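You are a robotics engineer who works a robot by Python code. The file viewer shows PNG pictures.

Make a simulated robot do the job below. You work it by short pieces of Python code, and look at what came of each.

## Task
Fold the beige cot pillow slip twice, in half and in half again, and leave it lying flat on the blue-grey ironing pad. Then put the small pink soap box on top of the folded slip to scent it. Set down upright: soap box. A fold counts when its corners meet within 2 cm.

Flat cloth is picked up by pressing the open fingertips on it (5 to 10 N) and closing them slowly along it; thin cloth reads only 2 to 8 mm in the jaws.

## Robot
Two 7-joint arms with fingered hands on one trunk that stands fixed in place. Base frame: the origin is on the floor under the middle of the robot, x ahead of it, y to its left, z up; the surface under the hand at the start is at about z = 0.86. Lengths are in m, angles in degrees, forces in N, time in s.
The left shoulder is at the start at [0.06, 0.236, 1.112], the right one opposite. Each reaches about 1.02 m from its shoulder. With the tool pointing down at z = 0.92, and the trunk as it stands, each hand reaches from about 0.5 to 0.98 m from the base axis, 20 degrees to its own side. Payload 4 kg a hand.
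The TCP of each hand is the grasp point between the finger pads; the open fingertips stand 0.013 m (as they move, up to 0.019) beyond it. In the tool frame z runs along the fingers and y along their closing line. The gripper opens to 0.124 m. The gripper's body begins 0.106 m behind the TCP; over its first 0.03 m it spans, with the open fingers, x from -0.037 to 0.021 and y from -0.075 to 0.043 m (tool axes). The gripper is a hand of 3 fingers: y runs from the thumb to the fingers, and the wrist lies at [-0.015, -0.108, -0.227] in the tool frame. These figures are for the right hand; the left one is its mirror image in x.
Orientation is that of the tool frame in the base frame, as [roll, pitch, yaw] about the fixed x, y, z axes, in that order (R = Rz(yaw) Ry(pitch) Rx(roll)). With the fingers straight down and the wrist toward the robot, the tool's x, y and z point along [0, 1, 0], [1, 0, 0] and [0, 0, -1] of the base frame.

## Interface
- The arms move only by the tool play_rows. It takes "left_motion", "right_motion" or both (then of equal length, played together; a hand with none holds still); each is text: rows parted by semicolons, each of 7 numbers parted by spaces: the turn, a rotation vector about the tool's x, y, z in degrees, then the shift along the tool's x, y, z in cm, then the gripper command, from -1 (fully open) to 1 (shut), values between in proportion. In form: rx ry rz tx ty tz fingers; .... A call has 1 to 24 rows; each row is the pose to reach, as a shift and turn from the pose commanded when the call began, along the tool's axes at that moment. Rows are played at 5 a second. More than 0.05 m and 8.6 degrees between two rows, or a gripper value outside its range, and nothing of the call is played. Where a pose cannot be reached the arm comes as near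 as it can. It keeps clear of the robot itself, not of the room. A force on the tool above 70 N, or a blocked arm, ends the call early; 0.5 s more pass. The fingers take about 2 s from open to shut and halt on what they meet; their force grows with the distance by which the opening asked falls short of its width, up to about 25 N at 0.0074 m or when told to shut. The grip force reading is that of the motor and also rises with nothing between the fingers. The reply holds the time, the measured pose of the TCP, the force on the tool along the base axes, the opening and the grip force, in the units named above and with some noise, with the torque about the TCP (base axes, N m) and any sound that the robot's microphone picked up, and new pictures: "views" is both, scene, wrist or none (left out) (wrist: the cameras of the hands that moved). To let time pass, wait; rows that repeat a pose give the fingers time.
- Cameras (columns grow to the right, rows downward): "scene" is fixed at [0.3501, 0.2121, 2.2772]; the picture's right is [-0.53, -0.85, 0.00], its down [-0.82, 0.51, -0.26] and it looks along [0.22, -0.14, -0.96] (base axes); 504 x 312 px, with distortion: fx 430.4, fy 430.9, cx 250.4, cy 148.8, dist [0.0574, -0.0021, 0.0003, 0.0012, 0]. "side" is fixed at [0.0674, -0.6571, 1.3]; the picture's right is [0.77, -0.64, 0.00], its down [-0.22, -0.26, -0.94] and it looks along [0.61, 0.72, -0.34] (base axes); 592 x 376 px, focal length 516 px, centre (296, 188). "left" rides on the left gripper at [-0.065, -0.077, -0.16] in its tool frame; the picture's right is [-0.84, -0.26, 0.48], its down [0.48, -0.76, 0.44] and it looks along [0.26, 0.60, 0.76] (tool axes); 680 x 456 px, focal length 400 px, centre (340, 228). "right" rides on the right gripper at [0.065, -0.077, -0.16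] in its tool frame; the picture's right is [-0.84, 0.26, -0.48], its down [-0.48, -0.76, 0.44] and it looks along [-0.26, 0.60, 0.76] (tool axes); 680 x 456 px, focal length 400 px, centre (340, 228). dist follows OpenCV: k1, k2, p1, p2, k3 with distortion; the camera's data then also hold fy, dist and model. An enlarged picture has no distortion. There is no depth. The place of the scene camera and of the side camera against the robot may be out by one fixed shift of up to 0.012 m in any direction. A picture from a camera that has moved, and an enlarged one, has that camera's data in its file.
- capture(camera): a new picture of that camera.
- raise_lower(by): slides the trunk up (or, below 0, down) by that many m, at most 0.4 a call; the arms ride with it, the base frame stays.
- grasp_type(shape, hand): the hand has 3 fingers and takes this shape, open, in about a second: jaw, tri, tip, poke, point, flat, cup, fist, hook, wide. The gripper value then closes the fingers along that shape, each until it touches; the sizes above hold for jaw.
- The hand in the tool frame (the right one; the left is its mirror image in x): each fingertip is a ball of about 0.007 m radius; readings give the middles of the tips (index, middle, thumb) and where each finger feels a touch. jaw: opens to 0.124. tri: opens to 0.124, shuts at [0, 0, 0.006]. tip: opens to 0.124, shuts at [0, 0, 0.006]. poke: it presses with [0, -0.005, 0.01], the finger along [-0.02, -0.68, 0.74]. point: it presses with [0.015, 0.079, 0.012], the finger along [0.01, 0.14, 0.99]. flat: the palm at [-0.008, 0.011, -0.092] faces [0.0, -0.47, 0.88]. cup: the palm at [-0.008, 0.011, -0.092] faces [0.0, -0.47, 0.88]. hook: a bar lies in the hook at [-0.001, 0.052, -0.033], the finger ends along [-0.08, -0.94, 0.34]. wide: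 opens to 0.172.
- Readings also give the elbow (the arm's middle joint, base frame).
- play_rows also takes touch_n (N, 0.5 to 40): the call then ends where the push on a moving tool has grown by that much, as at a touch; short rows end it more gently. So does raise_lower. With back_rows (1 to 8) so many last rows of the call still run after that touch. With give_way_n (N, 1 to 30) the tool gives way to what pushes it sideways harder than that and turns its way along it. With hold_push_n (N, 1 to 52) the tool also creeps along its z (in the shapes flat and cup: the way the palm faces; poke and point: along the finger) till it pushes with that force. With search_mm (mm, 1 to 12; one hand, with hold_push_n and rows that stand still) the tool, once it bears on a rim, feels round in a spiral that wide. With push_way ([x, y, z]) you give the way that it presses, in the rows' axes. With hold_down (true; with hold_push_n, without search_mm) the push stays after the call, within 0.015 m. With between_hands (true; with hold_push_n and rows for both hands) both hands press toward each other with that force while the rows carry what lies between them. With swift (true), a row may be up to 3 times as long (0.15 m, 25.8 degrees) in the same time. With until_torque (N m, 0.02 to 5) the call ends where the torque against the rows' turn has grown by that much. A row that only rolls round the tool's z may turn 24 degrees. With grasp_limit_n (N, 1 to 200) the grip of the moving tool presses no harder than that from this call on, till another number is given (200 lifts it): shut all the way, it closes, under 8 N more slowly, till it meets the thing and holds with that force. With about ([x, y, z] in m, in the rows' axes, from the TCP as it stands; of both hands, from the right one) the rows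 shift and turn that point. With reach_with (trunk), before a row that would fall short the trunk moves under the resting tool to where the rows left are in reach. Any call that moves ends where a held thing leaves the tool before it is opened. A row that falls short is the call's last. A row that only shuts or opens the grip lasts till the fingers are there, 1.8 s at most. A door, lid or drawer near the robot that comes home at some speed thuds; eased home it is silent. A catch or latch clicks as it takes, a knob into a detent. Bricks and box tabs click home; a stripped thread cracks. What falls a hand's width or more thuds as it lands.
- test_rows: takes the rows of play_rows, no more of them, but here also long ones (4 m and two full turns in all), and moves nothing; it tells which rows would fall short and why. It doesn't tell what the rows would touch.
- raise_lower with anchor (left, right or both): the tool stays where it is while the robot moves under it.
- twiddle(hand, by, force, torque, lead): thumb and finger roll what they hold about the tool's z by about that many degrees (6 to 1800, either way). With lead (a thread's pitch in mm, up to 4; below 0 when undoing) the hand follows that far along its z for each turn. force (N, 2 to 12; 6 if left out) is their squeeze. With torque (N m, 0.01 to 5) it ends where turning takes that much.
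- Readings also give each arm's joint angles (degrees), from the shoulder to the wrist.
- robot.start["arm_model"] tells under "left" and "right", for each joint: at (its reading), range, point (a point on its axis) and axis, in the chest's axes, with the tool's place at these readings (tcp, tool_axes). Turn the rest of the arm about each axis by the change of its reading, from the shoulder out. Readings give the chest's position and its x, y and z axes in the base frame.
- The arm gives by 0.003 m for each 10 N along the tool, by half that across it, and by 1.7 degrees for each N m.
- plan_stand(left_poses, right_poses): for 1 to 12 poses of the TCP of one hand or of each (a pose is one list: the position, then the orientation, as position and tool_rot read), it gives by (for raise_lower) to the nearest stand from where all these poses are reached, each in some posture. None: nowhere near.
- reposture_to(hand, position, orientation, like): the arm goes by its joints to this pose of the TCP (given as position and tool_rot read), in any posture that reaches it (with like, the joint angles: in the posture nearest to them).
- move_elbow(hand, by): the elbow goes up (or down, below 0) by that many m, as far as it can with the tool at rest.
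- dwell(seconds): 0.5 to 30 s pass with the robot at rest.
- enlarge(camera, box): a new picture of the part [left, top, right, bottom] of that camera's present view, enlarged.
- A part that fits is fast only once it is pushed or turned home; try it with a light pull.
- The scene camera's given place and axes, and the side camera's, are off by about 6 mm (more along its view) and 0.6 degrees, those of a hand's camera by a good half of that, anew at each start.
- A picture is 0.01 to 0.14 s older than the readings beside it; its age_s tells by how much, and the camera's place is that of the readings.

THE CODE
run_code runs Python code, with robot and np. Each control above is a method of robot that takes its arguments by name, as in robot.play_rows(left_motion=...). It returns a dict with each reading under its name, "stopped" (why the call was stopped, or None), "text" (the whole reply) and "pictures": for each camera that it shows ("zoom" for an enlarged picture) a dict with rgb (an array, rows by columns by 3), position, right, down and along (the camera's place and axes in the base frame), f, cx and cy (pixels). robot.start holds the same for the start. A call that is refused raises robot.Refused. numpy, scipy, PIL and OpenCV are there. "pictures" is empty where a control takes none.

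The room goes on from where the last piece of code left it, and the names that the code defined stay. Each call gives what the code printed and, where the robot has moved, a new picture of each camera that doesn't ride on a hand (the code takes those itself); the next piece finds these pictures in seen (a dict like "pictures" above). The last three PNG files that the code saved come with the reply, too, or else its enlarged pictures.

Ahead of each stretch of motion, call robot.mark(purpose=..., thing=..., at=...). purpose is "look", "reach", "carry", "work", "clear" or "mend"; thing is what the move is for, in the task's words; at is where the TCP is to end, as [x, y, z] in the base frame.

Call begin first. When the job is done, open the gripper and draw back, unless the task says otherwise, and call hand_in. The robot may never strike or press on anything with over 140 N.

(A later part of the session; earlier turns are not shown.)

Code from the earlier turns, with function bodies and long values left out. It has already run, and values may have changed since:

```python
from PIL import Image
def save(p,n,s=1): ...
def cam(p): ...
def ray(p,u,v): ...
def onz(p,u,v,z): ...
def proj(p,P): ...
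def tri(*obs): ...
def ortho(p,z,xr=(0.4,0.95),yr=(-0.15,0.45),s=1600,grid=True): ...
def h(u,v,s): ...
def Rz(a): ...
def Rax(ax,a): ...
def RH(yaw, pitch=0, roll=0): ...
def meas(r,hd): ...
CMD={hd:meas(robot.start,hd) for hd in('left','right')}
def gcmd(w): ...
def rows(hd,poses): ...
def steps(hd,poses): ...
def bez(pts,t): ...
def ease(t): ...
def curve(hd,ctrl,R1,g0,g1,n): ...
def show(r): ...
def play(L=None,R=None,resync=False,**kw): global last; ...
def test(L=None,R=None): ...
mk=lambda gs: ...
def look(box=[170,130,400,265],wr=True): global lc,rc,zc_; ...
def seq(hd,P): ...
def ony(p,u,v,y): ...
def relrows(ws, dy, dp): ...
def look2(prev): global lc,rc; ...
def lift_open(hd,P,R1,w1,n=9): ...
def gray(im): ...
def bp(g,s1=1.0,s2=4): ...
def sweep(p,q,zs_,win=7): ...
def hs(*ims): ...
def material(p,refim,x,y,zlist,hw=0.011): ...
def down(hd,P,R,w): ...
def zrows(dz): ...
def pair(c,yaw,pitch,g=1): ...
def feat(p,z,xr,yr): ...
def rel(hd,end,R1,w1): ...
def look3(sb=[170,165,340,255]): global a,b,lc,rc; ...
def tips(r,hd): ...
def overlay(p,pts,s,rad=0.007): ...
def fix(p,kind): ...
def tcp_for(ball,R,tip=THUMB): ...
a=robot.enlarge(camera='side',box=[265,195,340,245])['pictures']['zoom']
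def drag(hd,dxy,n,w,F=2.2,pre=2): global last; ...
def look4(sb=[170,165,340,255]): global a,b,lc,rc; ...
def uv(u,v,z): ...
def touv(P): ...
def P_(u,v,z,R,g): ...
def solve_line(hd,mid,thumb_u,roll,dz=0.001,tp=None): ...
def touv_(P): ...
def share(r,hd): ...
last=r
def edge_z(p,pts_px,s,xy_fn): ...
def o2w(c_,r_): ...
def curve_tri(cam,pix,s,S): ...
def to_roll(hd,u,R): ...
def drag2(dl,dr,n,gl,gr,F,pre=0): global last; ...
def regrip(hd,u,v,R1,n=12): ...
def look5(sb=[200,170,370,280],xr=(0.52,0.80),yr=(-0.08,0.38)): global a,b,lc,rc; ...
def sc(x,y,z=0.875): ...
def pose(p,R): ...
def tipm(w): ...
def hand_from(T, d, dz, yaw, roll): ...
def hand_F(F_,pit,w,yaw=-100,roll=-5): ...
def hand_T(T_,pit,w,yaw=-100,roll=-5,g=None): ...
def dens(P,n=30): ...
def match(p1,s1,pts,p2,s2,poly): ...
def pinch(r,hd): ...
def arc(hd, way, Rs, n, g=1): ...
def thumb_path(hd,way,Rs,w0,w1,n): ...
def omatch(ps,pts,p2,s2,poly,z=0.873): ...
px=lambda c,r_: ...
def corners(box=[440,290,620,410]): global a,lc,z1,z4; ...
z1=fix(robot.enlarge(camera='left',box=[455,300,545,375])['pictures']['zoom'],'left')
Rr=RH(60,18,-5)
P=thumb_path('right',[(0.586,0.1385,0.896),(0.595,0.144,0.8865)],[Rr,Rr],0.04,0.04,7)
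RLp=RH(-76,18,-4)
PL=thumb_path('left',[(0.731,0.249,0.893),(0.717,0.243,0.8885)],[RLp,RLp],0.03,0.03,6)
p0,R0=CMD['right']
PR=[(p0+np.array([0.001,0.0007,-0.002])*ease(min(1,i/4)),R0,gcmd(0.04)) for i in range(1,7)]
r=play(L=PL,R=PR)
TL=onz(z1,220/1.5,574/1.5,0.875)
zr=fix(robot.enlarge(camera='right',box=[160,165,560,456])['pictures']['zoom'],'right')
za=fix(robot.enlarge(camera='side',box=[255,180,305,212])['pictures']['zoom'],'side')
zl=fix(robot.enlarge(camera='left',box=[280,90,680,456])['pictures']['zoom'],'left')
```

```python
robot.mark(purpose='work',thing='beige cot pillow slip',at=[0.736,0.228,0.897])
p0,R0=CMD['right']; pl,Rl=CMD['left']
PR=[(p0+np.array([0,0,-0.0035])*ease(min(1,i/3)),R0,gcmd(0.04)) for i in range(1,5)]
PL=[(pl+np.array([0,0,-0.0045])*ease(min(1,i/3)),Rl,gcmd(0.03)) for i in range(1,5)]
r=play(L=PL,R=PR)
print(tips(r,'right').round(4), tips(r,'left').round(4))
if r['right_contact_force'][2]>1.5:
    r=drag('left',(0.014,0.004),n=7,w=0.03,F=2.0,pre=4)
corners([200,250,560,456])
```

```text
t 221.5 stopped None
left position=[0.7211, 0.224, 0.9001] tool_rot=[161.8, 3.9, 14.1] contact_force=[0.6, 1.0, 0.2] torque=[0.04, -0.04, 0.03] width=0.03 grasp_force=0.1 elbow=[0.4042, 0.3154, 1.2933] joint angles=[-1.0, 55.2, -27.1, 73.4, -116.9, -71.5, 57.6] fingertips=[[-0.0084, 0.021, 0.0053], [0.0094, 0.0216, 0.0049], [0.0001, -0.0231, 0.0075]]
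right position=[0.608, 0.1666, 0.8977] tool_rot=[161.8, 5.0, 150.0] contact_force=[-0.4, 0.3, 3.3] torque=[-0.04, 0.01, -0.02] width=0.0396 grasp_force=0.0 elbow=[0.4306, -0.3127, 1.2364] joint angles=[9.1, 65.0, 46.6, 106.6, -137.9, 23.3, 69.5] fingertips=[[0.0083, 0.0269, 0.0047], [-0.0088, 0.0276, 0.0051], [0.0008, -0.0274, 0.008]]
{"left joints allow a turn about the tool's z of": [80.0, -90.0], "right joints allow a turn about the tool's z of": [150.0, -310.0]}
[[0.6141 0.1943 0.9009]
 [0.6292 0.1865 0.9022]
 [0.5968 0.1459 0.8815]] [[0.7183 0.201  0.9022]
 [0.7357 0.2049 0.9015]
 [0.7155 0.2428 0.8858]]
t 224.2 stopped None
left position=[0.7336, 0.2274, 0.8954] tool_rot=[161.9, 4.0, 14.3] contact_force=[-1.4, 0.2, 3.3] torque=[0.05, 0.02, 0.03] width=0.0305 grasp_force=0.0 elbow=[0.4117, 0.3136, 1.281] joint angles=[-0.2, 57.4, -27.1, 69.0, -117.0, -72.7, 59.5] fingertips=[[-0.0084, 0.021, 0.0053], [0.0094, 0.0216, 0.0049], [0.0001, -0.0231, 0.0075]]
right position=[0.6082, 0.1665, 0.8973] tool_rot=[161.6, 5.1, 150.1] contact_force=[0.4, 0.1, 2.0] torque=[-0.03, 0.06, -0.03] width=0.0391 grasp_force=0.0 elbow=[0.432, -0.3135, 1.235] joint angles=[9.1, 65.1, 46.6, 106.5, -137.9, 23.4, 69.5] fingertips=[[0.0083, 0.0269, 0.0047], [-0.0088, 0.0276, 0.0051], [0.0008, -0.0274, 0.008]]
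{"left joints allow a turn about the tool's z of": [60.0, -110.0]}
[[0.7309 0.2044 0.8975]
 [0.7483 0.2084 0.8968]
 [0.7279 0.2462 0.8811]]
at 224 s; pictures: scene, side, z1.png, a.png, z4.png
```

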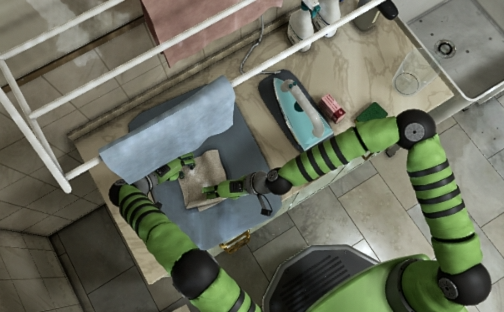

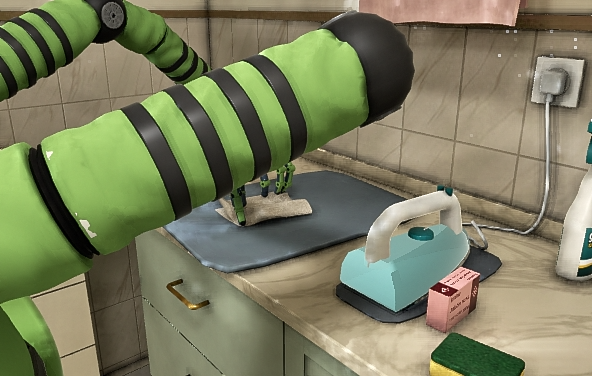

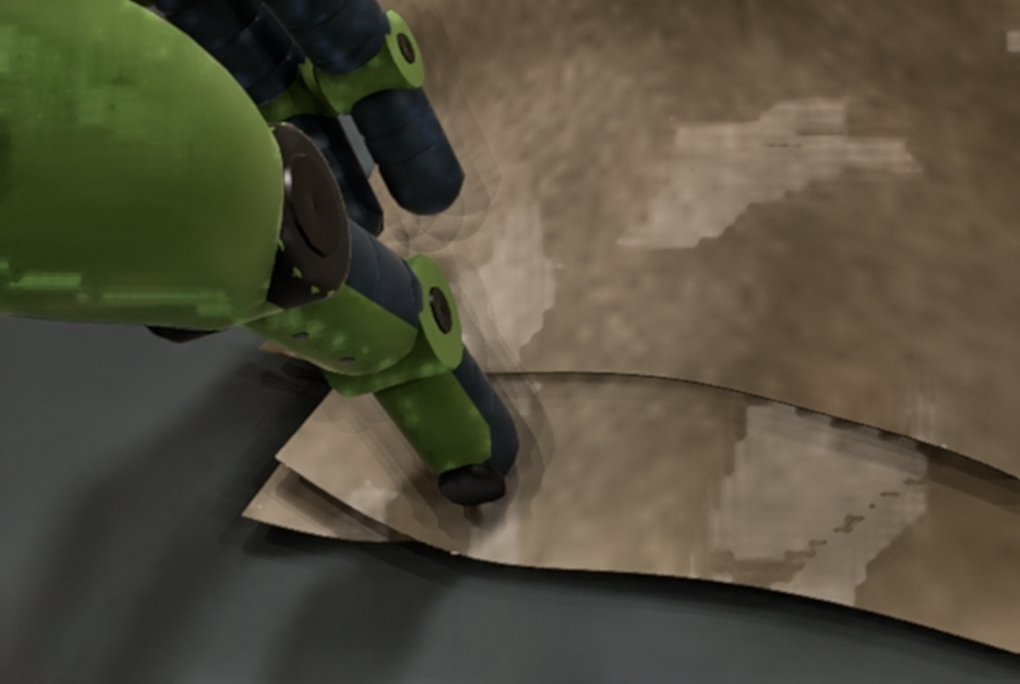

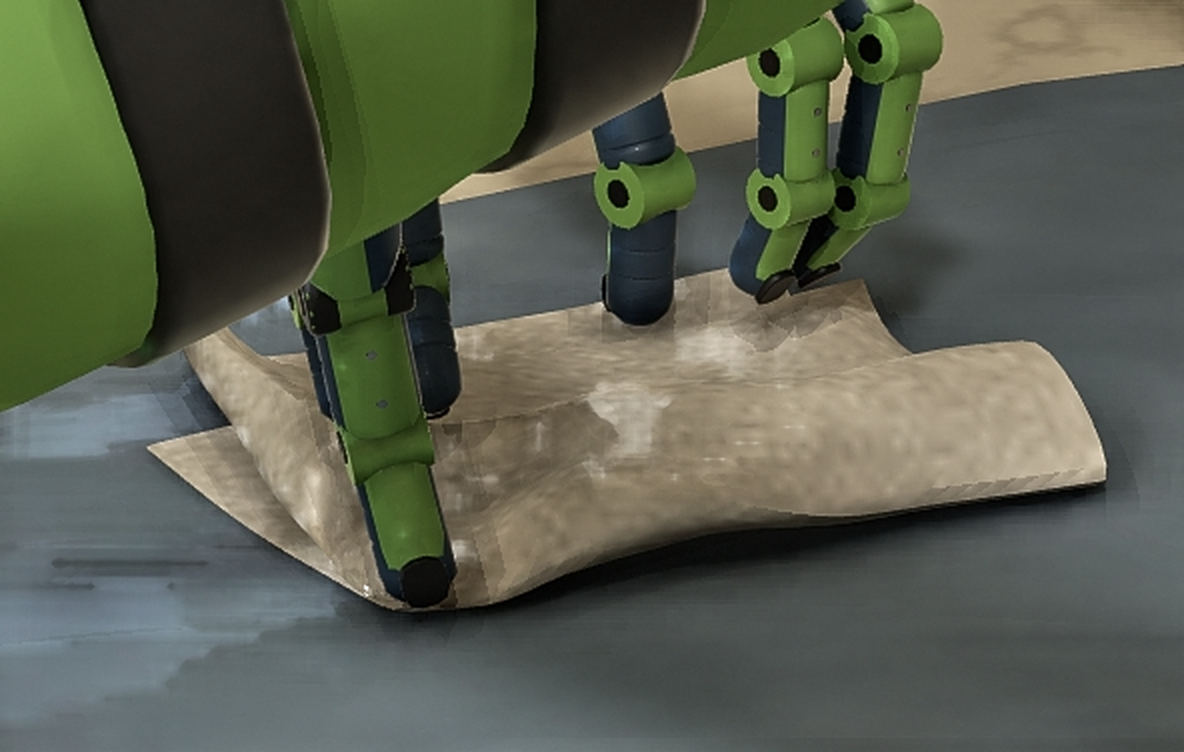

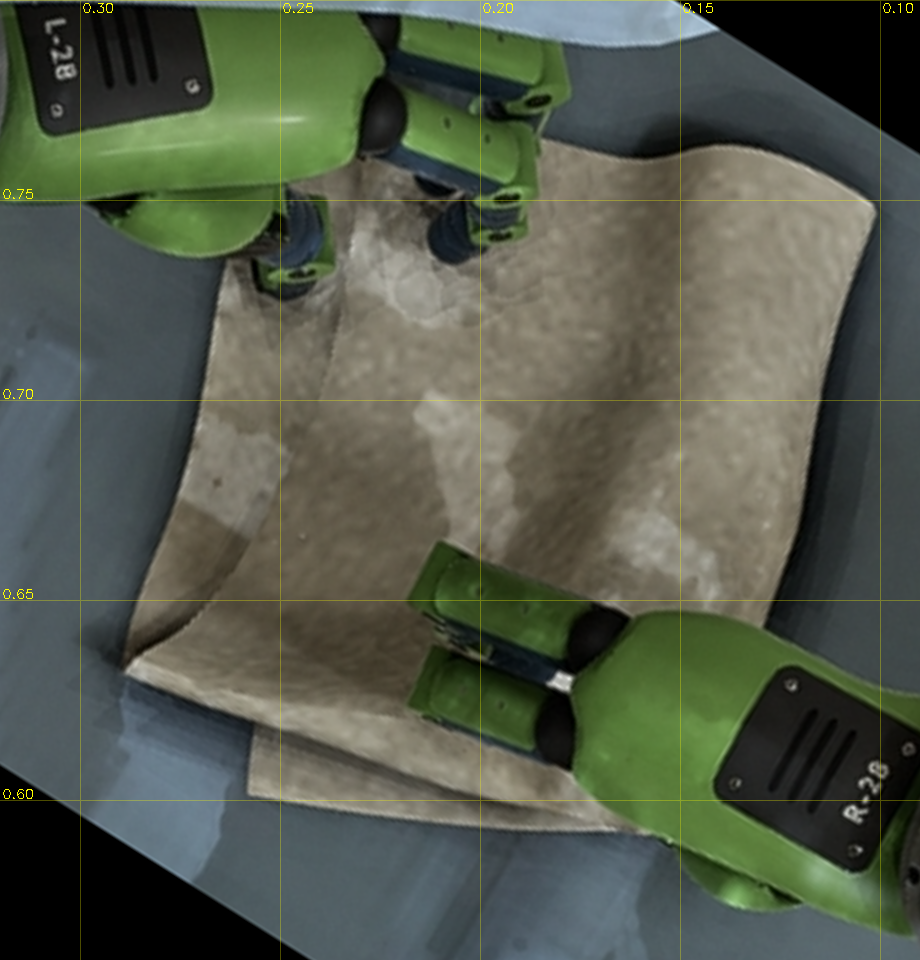

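```python
print('TL',onz(z1,242/1.5,515/1.5,0.8745))
for z in (0.878,0.881,0.884): print('TR',onz(z1,277/1.5,457/1.5,z))
print('BR',tri((z1,258/1.5,348/1.5),(a,862/2,280/2)))
zr=fix(robot.enlarge(camera='right',box=[160,150,560,456])['pictures']['zoom'],'right'); save(zr,'zr.png',2)
za=fix(robot.enlarge(camera='side',box=[255,180,305,212])['pictures']['zoom'],'side'); save(za,'a.png',2)
zl=fix(robot.enlarge(camera='left',box=[280,90,680,456])['pictures']['zoom'],'left'); save(zl,'zl.png',2)
```

```text
TL [0.77676596 0.24985959 0.8745    ]
TR [0.76901098 0.24206005 0.878     ]
TR [0.76663799 0.24390032 0.881     ]
TR [0.764265   0.24574059 0.884     ]
BR (array([0.77665305, 0.22044968, 0.88027502]), [0.0003, 0.0003])
at 224 s; pictures: zr.png, a.png, zl.png
```

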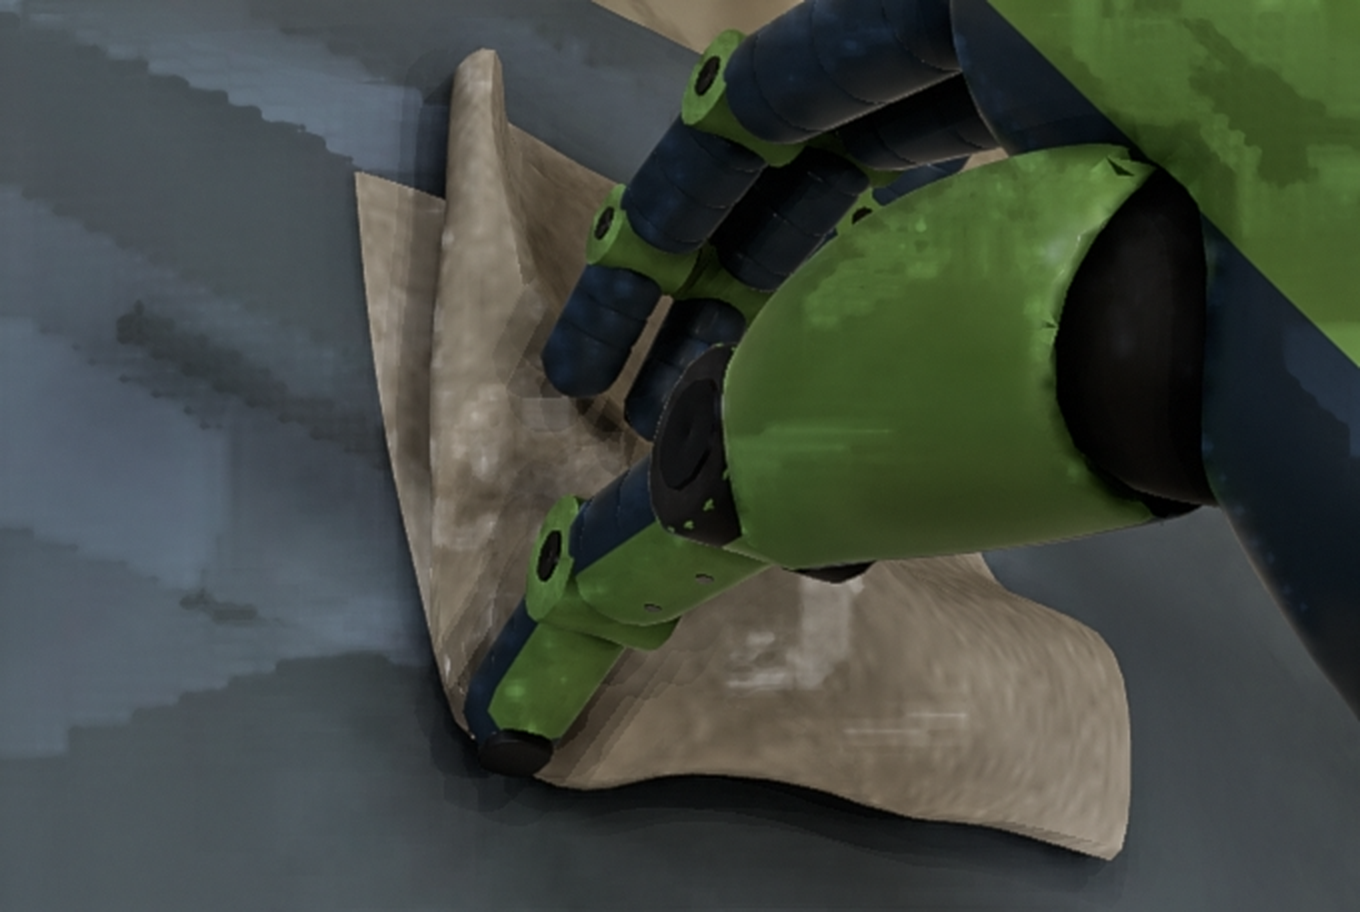

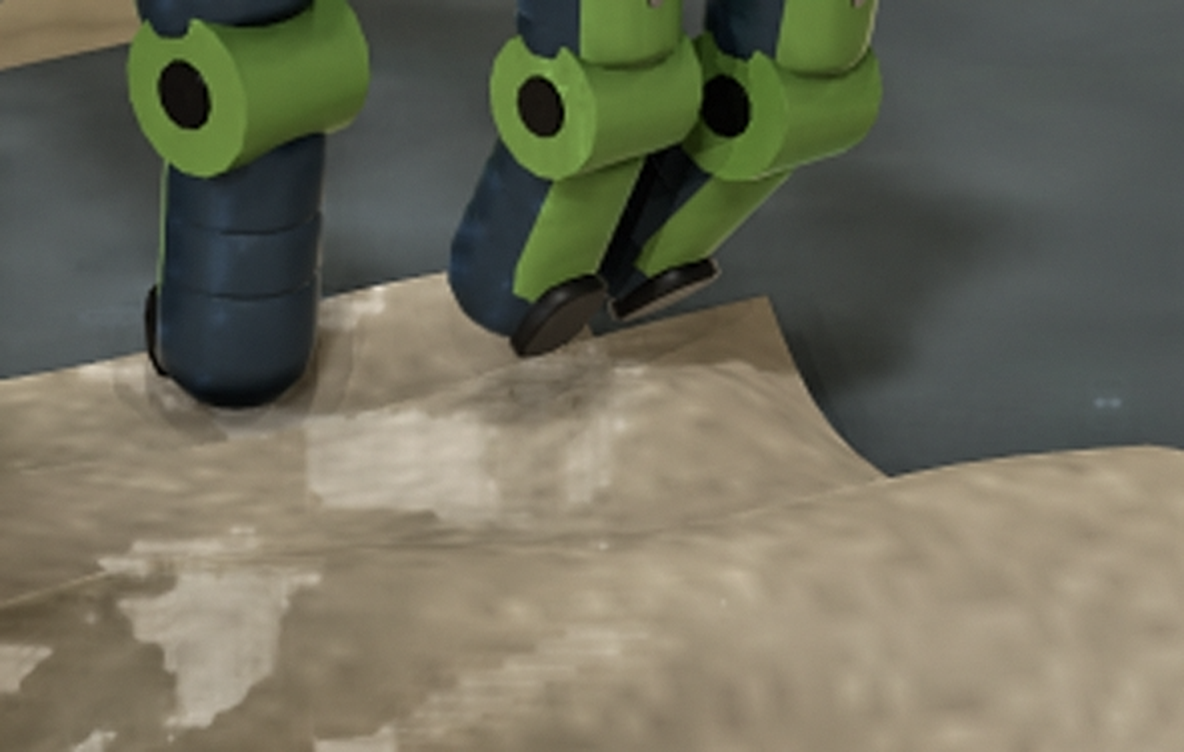

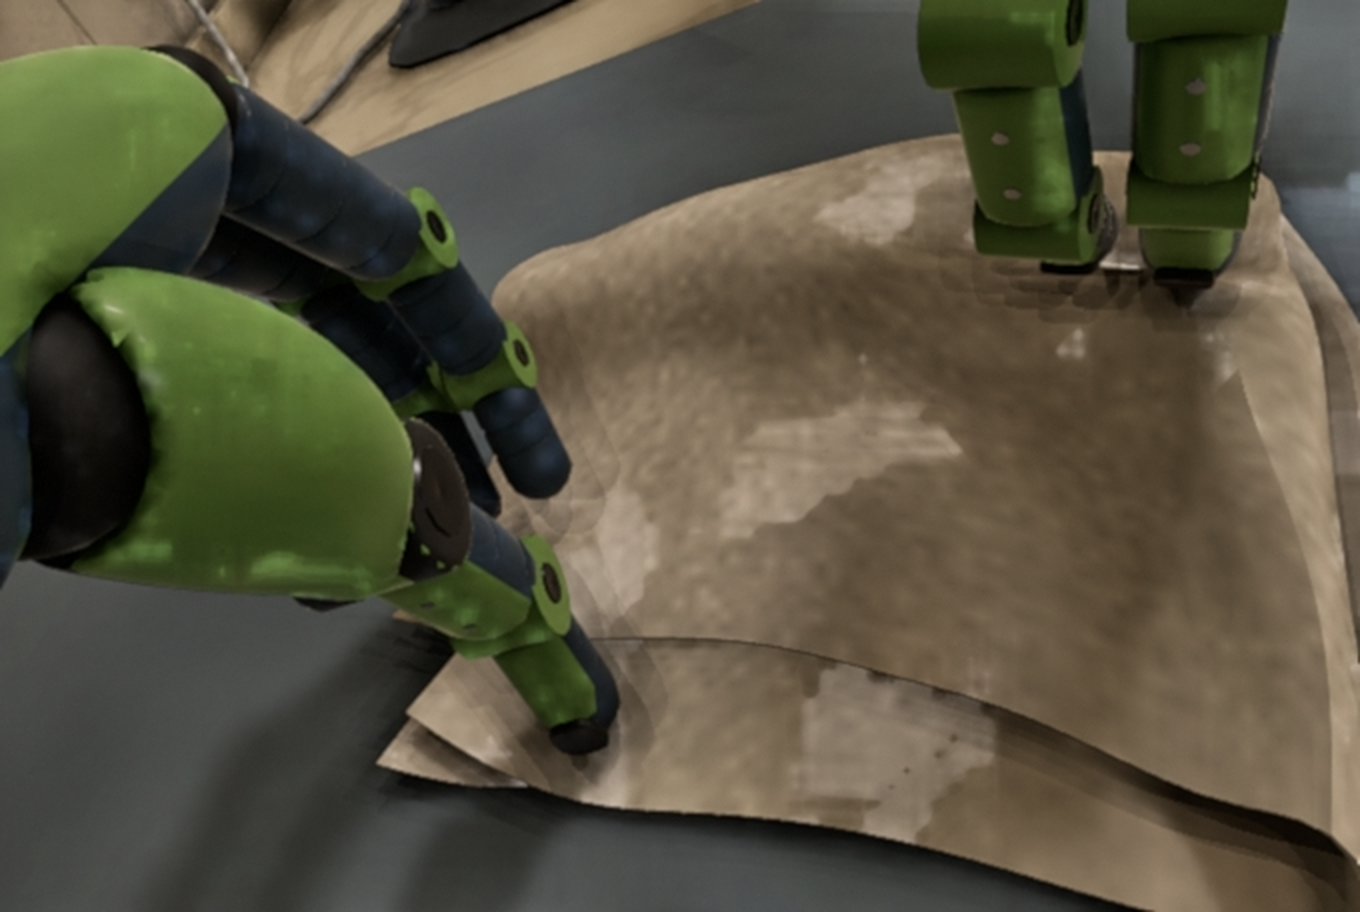

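```python
robot.mark(purpose='work',thing='beige cot pillow slip',at=[0.746,0.213,0.896])
CMD['left']=meas(last,'left')
PL=thumb_path('left',[(0.733,0.238,0.895),(0.744,0.216,0.895),(0.747,0.209,0.886)],[RLp]*3,0.03,0.03,7)
r=play(L=PL)
print(tips(r,'left').round(4))
corners([200,250,560,456]); save(z1,'z0.png',1.5)
r=drag('left',(-0.006,0.021),n=8,w=0.03,F=1.4,pre=4)
corners([200,250,560,456])
```

```text
t 226.0 stopped None
left position=[0.7529, 0.1905, 0.8994] tool_rot=[162.2, 3.7, 13.7] contact_force=[0.0, 0.6, -0.1] torque=[0.03, 0.04, -0.02] width=0.0313 grasp_force=0.0 elbow=[0.4208, 0.2955, 1.2732] joint angles=[-2.8, 59.6, -26.7, 65.7, -116.5, -71.2, 62.6] fingertips=[[-0.0084, 0.021, 0.0053], [0.0094, 0.0216, 0.0049], [0.0001, -0.0231, 0.0075]]
right position=[0.6082, 0.1666, 0.8973] tool_rot=[161.6, 5.1, 150.0] contact_force=[-1.6, 0.2, 1.9] torque=[-0.02, 0.0, 0.01] width=0.0391 grasp_force=0.1 elbow=[0.4322, -0.315, 1.2331] joint angles=[9.1, 65.1, 46.7, 106.6, -138.0, 23.4, 69.5] fingertips=[[0.0083, 0.0269, 0.0047], [-0.0088, 0.0276, 0.0051], [-0.0006, -0.0288, 0.0066]]
{"left joints allow a turn about the tool's z of": [50.0, -110.0]}
[[0.75   0.1675 0.9013]
 [0.7674 0.1713 0.9007]
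 [0.7474 0.2094 0.8852]]
t 229.1 stopped None
left position=[0.7484, 0.2097, 0.897] tool_rot=[162.2, 3.7, 13.7] contact_force=[-1.1, -2.0, 4.0] torque=[0.04, 0.02, 0.04] width=0.0299 grasp_force=0.1 elbow=[0.4196, 0.3026, 1.2716] joint angles=[-1.3, 59.2, -27.1, 65.9, -116.8, -72.5, 61.4] fingertips=[[-0.0084, 0.021, 0.0053], [0.0094, 0.0216, 0.0049], [0.0001, -0.0231, 0.0075]]
right position=[0.6092, 0.1648, 0.897] tool_rot=[161.7, 5.1, 149.9] contact_force=[-0.8, -0.7, 1.1] torque=[-0.03, 0.03, -0.01] width=0.04 grasp_force=0.0 elbow=[0.4322, -0.315, 1.2331] joint angles=[9.1, 65.1, 46.6, 106.5, -137.9, 23.4, 69.5] fingertips=[[0.0083, 0.0269, 0.0047], [-0.0088, 0.0276, 0.0051], [-0.0001, -0.029, 0.0065]]
{"left joints allow a turn about the tool's z of": [50.0, -110.0]}
[[0.7455 0.1867 0.8989]
 [0.7629 0.1905 0.8983]
 [0.7429 0.2286 0.8828]]
at 229 s; pictures: scene, side, z1.png, a.png, z4.png
```

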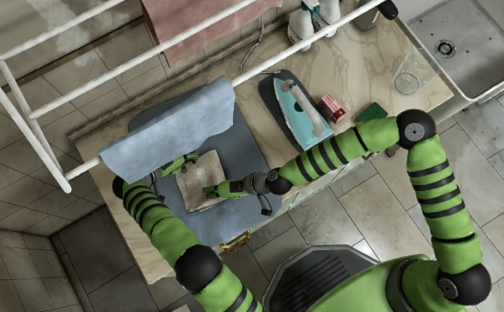

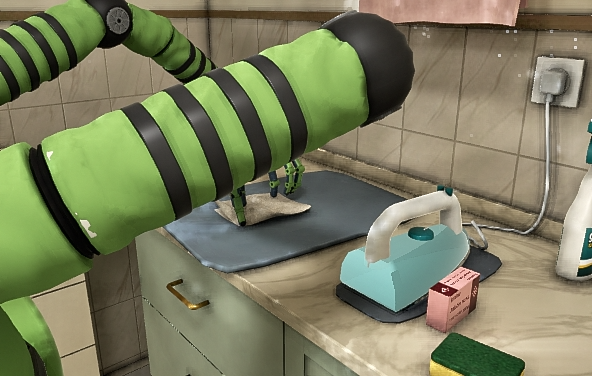

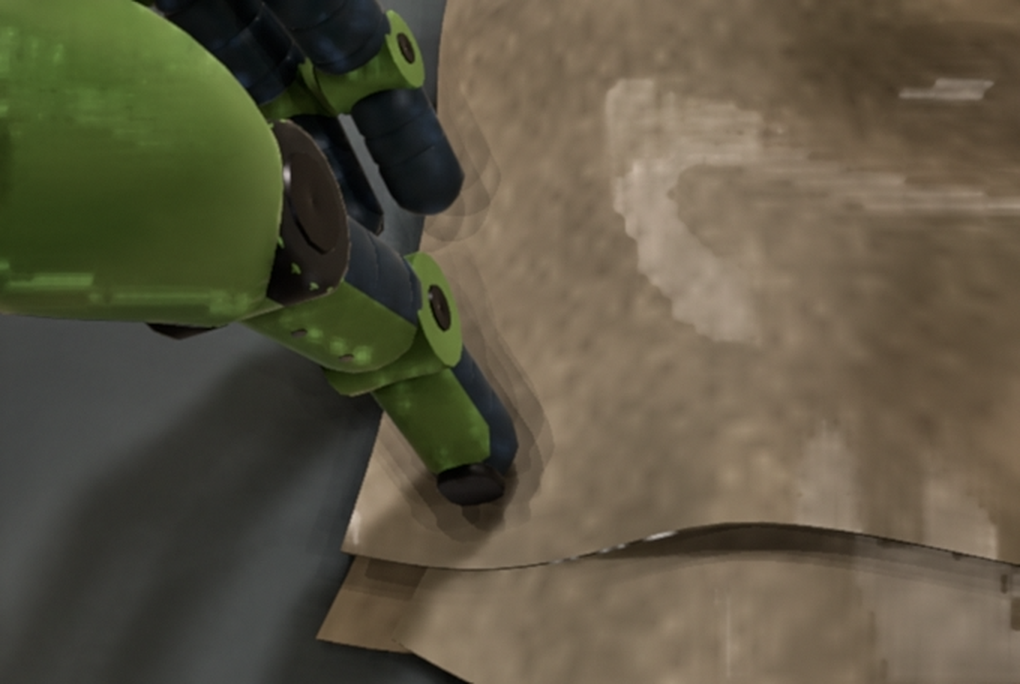

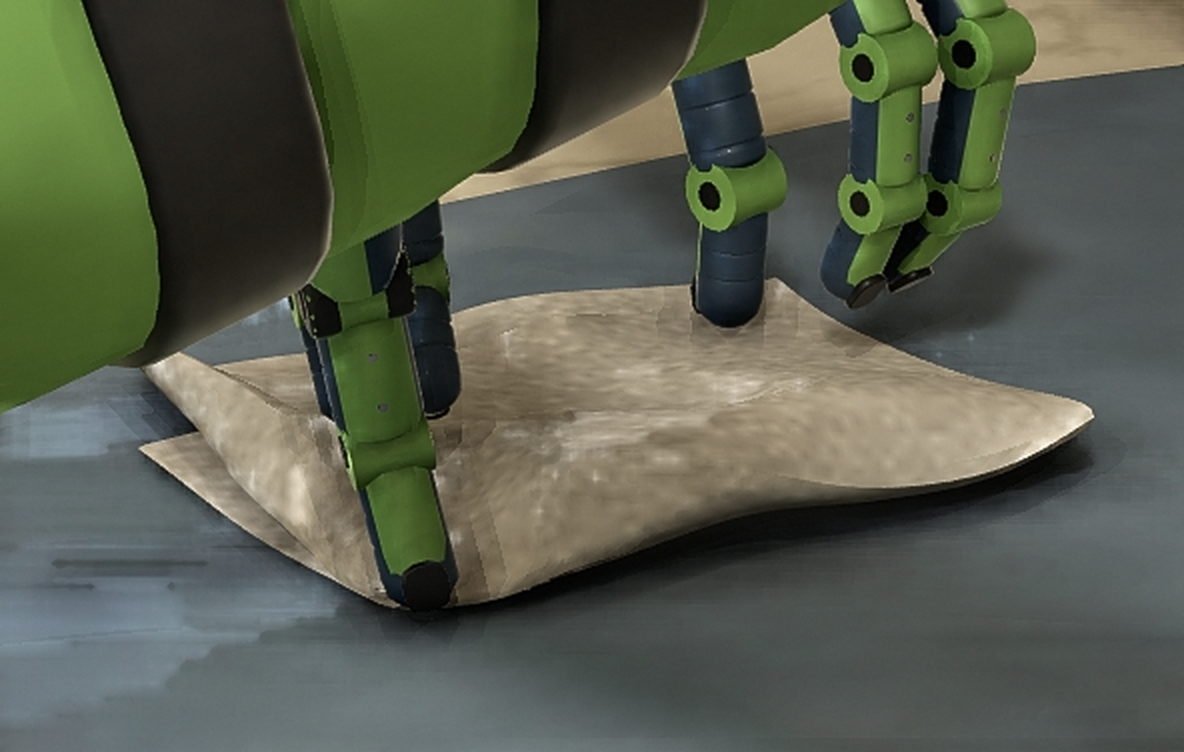

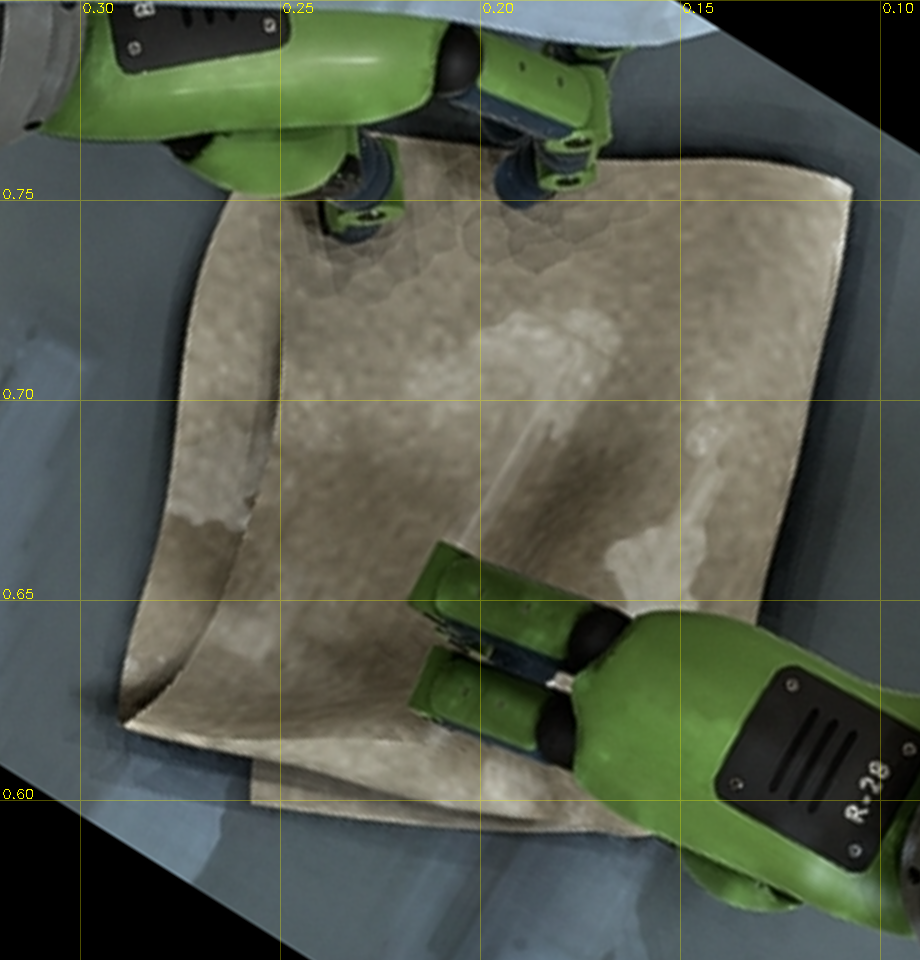

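```python
z1=fix(robot.enlarge(camera='left',box=[270,340,444,456])['pictures']['zoom'],'left')
im=np.clip((z1['rgb'].astype(float)-30)*1.7,0,255).astype(np.uint8); Image.fromarray(im).resize((1360,912),Image.LANCZOS).save('z2.png')
za=fix(robot.enlarge(camera='side',box=[255,180,305,212])['pictures']['zoom'],'side'); save(za,'a.png',2)
zl=fix(robot.enlarge(camera='left',box=[280,90,680,456])['pictures']['zoom'],'left'); save(zl,'zl.png',2)
```

```text
at 229 s; pictures: z2.png, a.png, zl.png
```

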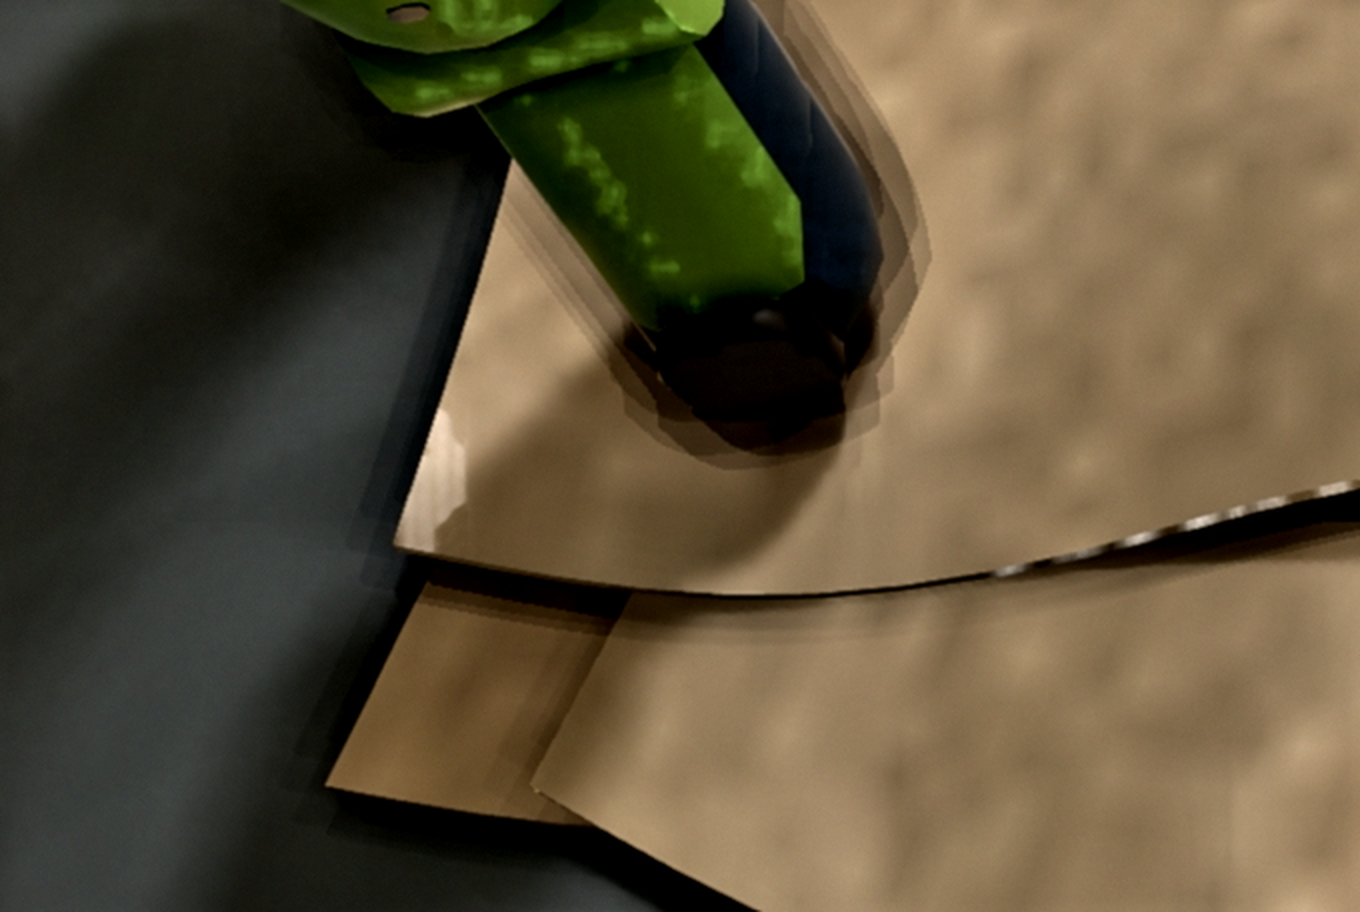

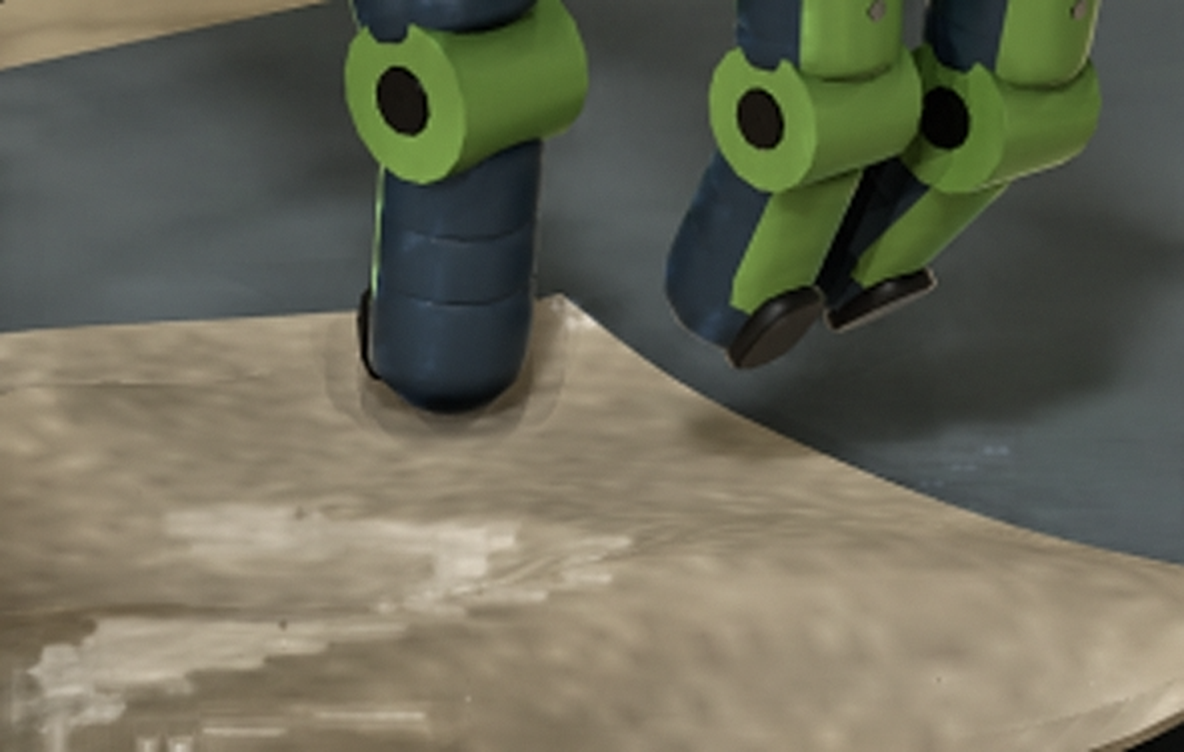

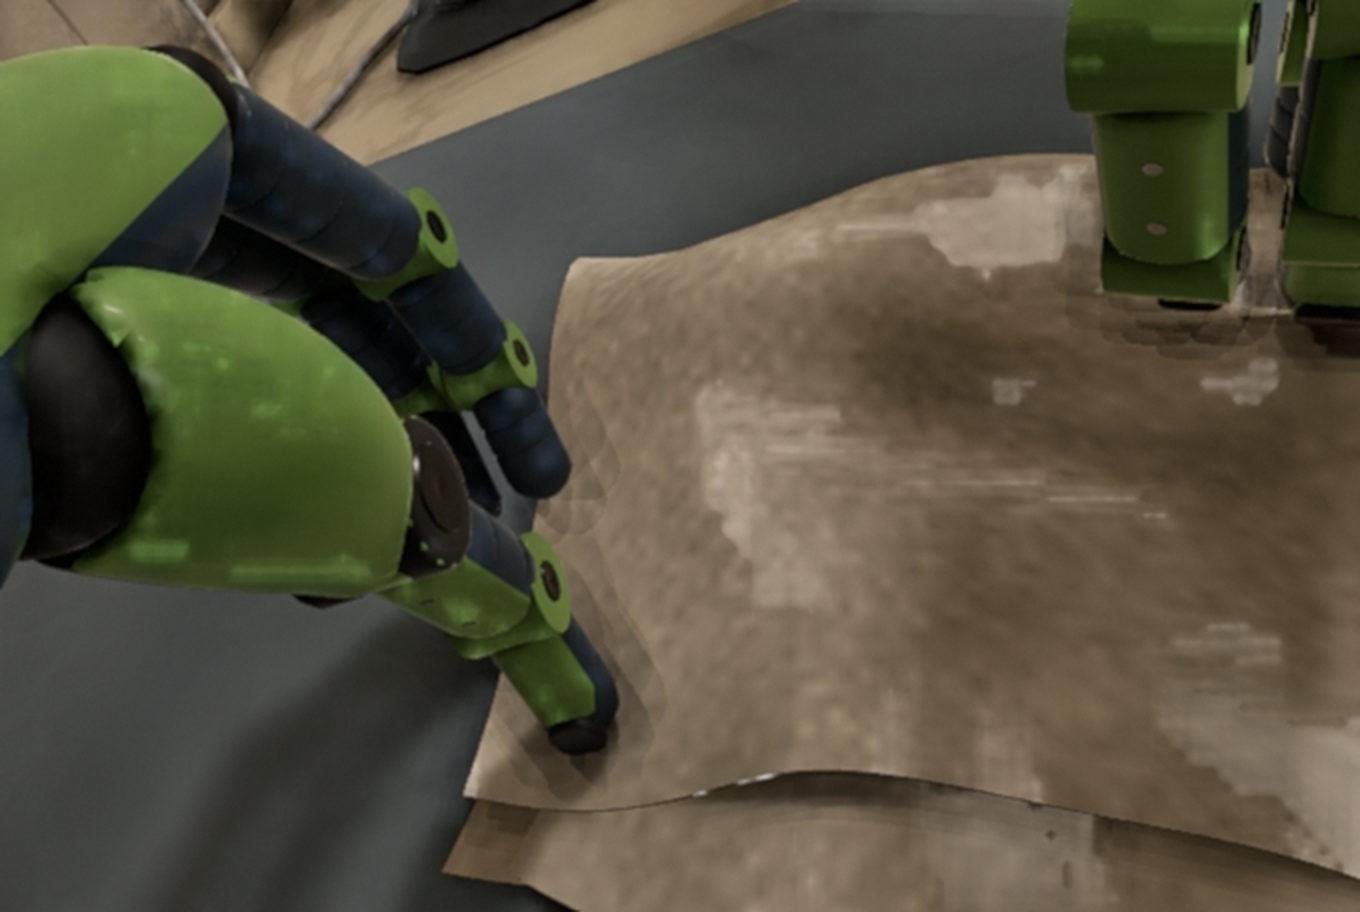

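```python
TL=onz(z1,326/2,785/2,0.8745); TR=onz(z1,533/2,790/2,0.877); BR=tri((z1,394/2,546/2),(za,562/2,293/2))
print(TL,TR,BR); BR=BR[0]
for n,p,q in(('TL-TR',TL,TR),('TL-BR',TL,BR),('TR-BR',TR,BR)): print(n,np.linalg.norm(p-q).round(4))
# where does the scene camera see the left corner area
zs=fix(robot.enlarge(camera='scene',box=[160,155,220,200])['pictures']['zoom'],'scene'); save(zs,'s.png',2)
zr=fix(robot.enlarge(camera='right',box=[160,120,560,456])['pictures']['zoom'],'right'); save(zr,'zr.png',2)
```

```text
[0.77096131 0.25462961 0.8745    ] [0.75597358 0.25678073 0.877     ] (array([0.76773224, 0.24239131, 0.87646142]), [0.0003, 0.0003])
TL-TR 0.0153
TL-BR 0.0128
TR-BR 0.0186
at 229 s; pictures: s.png, zr.png
```

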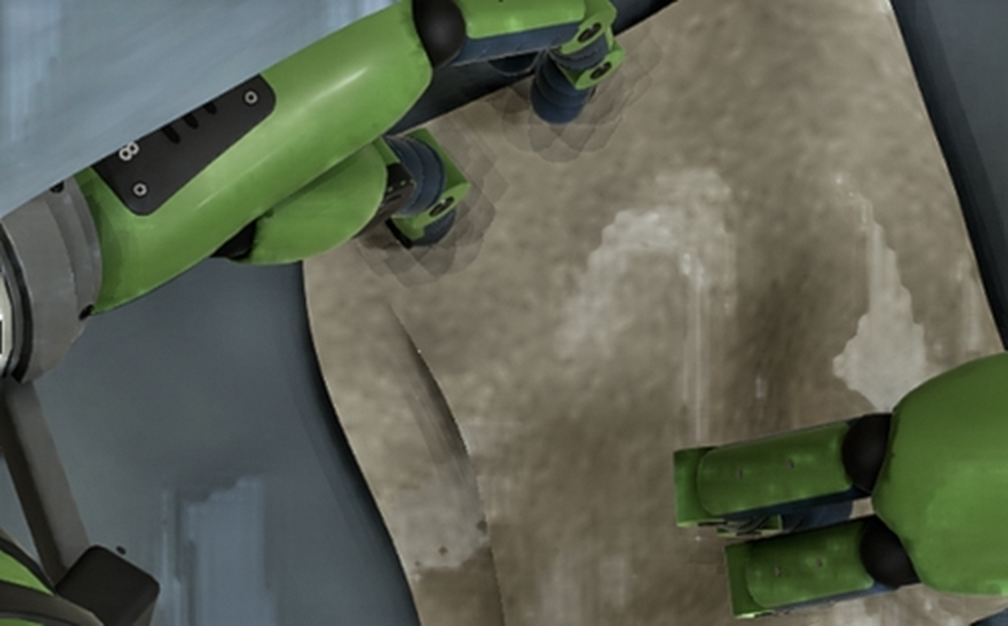

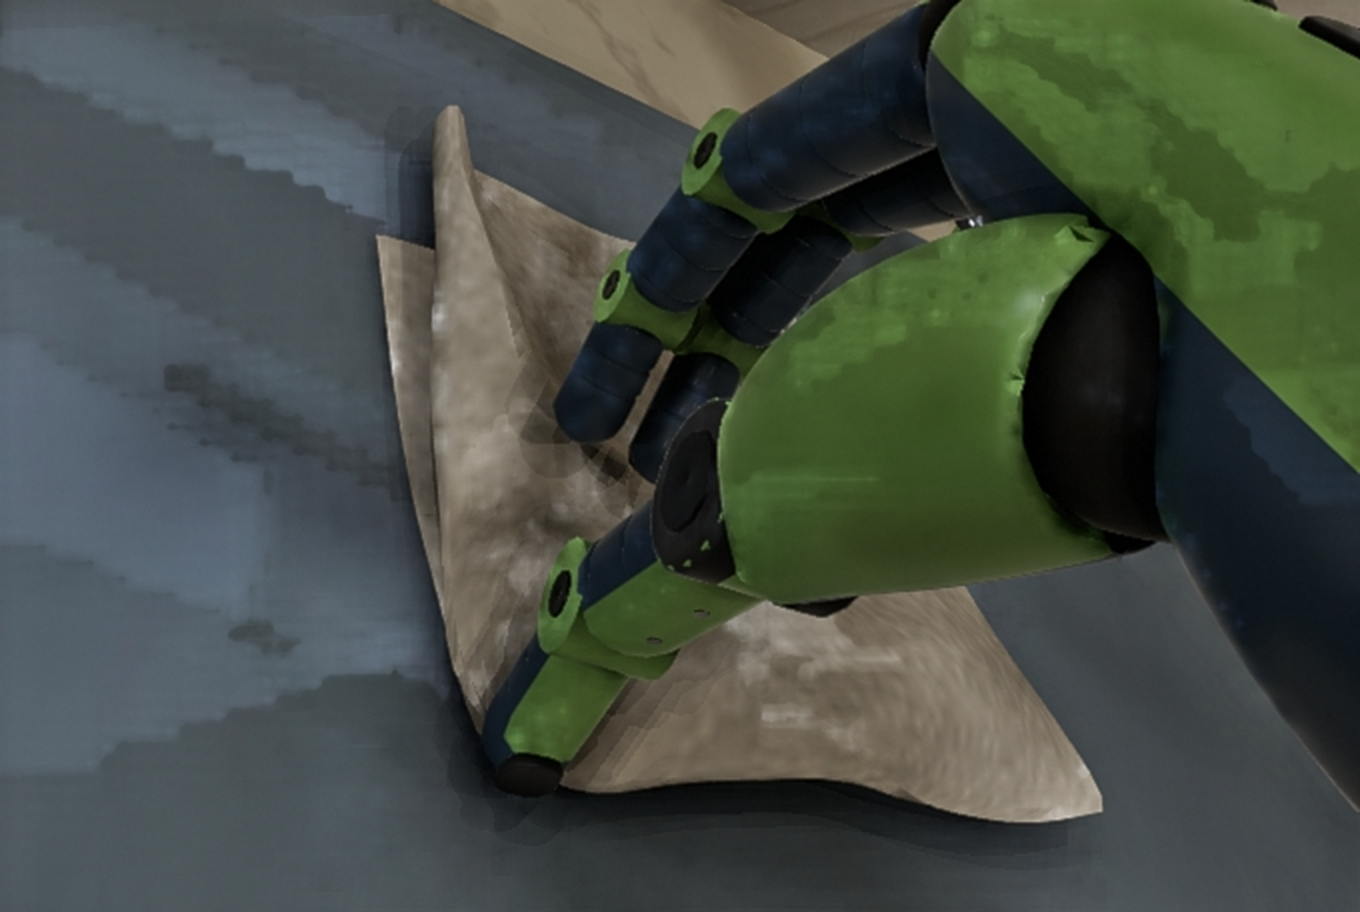

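```python
from PIL import ImageDraw
names=['zs1','zs2','zs3','zs4','zs5','zs6','zs7','zs8','zs9','zs10','zs11','zs12','zt','lf','rf','af','df','bn','d','c','rc2','zc_','z2','z3','b']
W,H=400,270
sheet=Image.new('RGB',(W*5,H*5))
for i,n in enumerate(names):
    im=Image.fromarray(globals()[n]['rgb']).resize((W,H)); ImageDraw.Draw(im).text((4,4),n,fill=(255,255,0)); sheet.paste(im,((i%5)*W,(i//5)*H))
sheet.save('sheet.png')
import os; print(sorted(os.listdir('.')))
```

```text
['.link', '.mark', '.new', '.shown', 'a.png', 'b.png', 'c.png', 'd.png', 'e.png', 'h.png', 'l.png', 'l0.png', 'l1.png', 'now.json', 'o0.png', 'o1.png', 'o2.png', 'o3.png', 'pics', 'printed.txt', 'r.png', 'r0.png', 'r1.png', 's.png', 'sheet.png', 'w.png', 'z0.png', 'z1.png', 'z2.png', 'z3.png', 'z4.png', 'zb.png', 'zb2.png', 'zc.png', 'zl.png', 'zr.png', 'zs.png', 'zs1.png']
at 229 s; pictures: sheet.png
```

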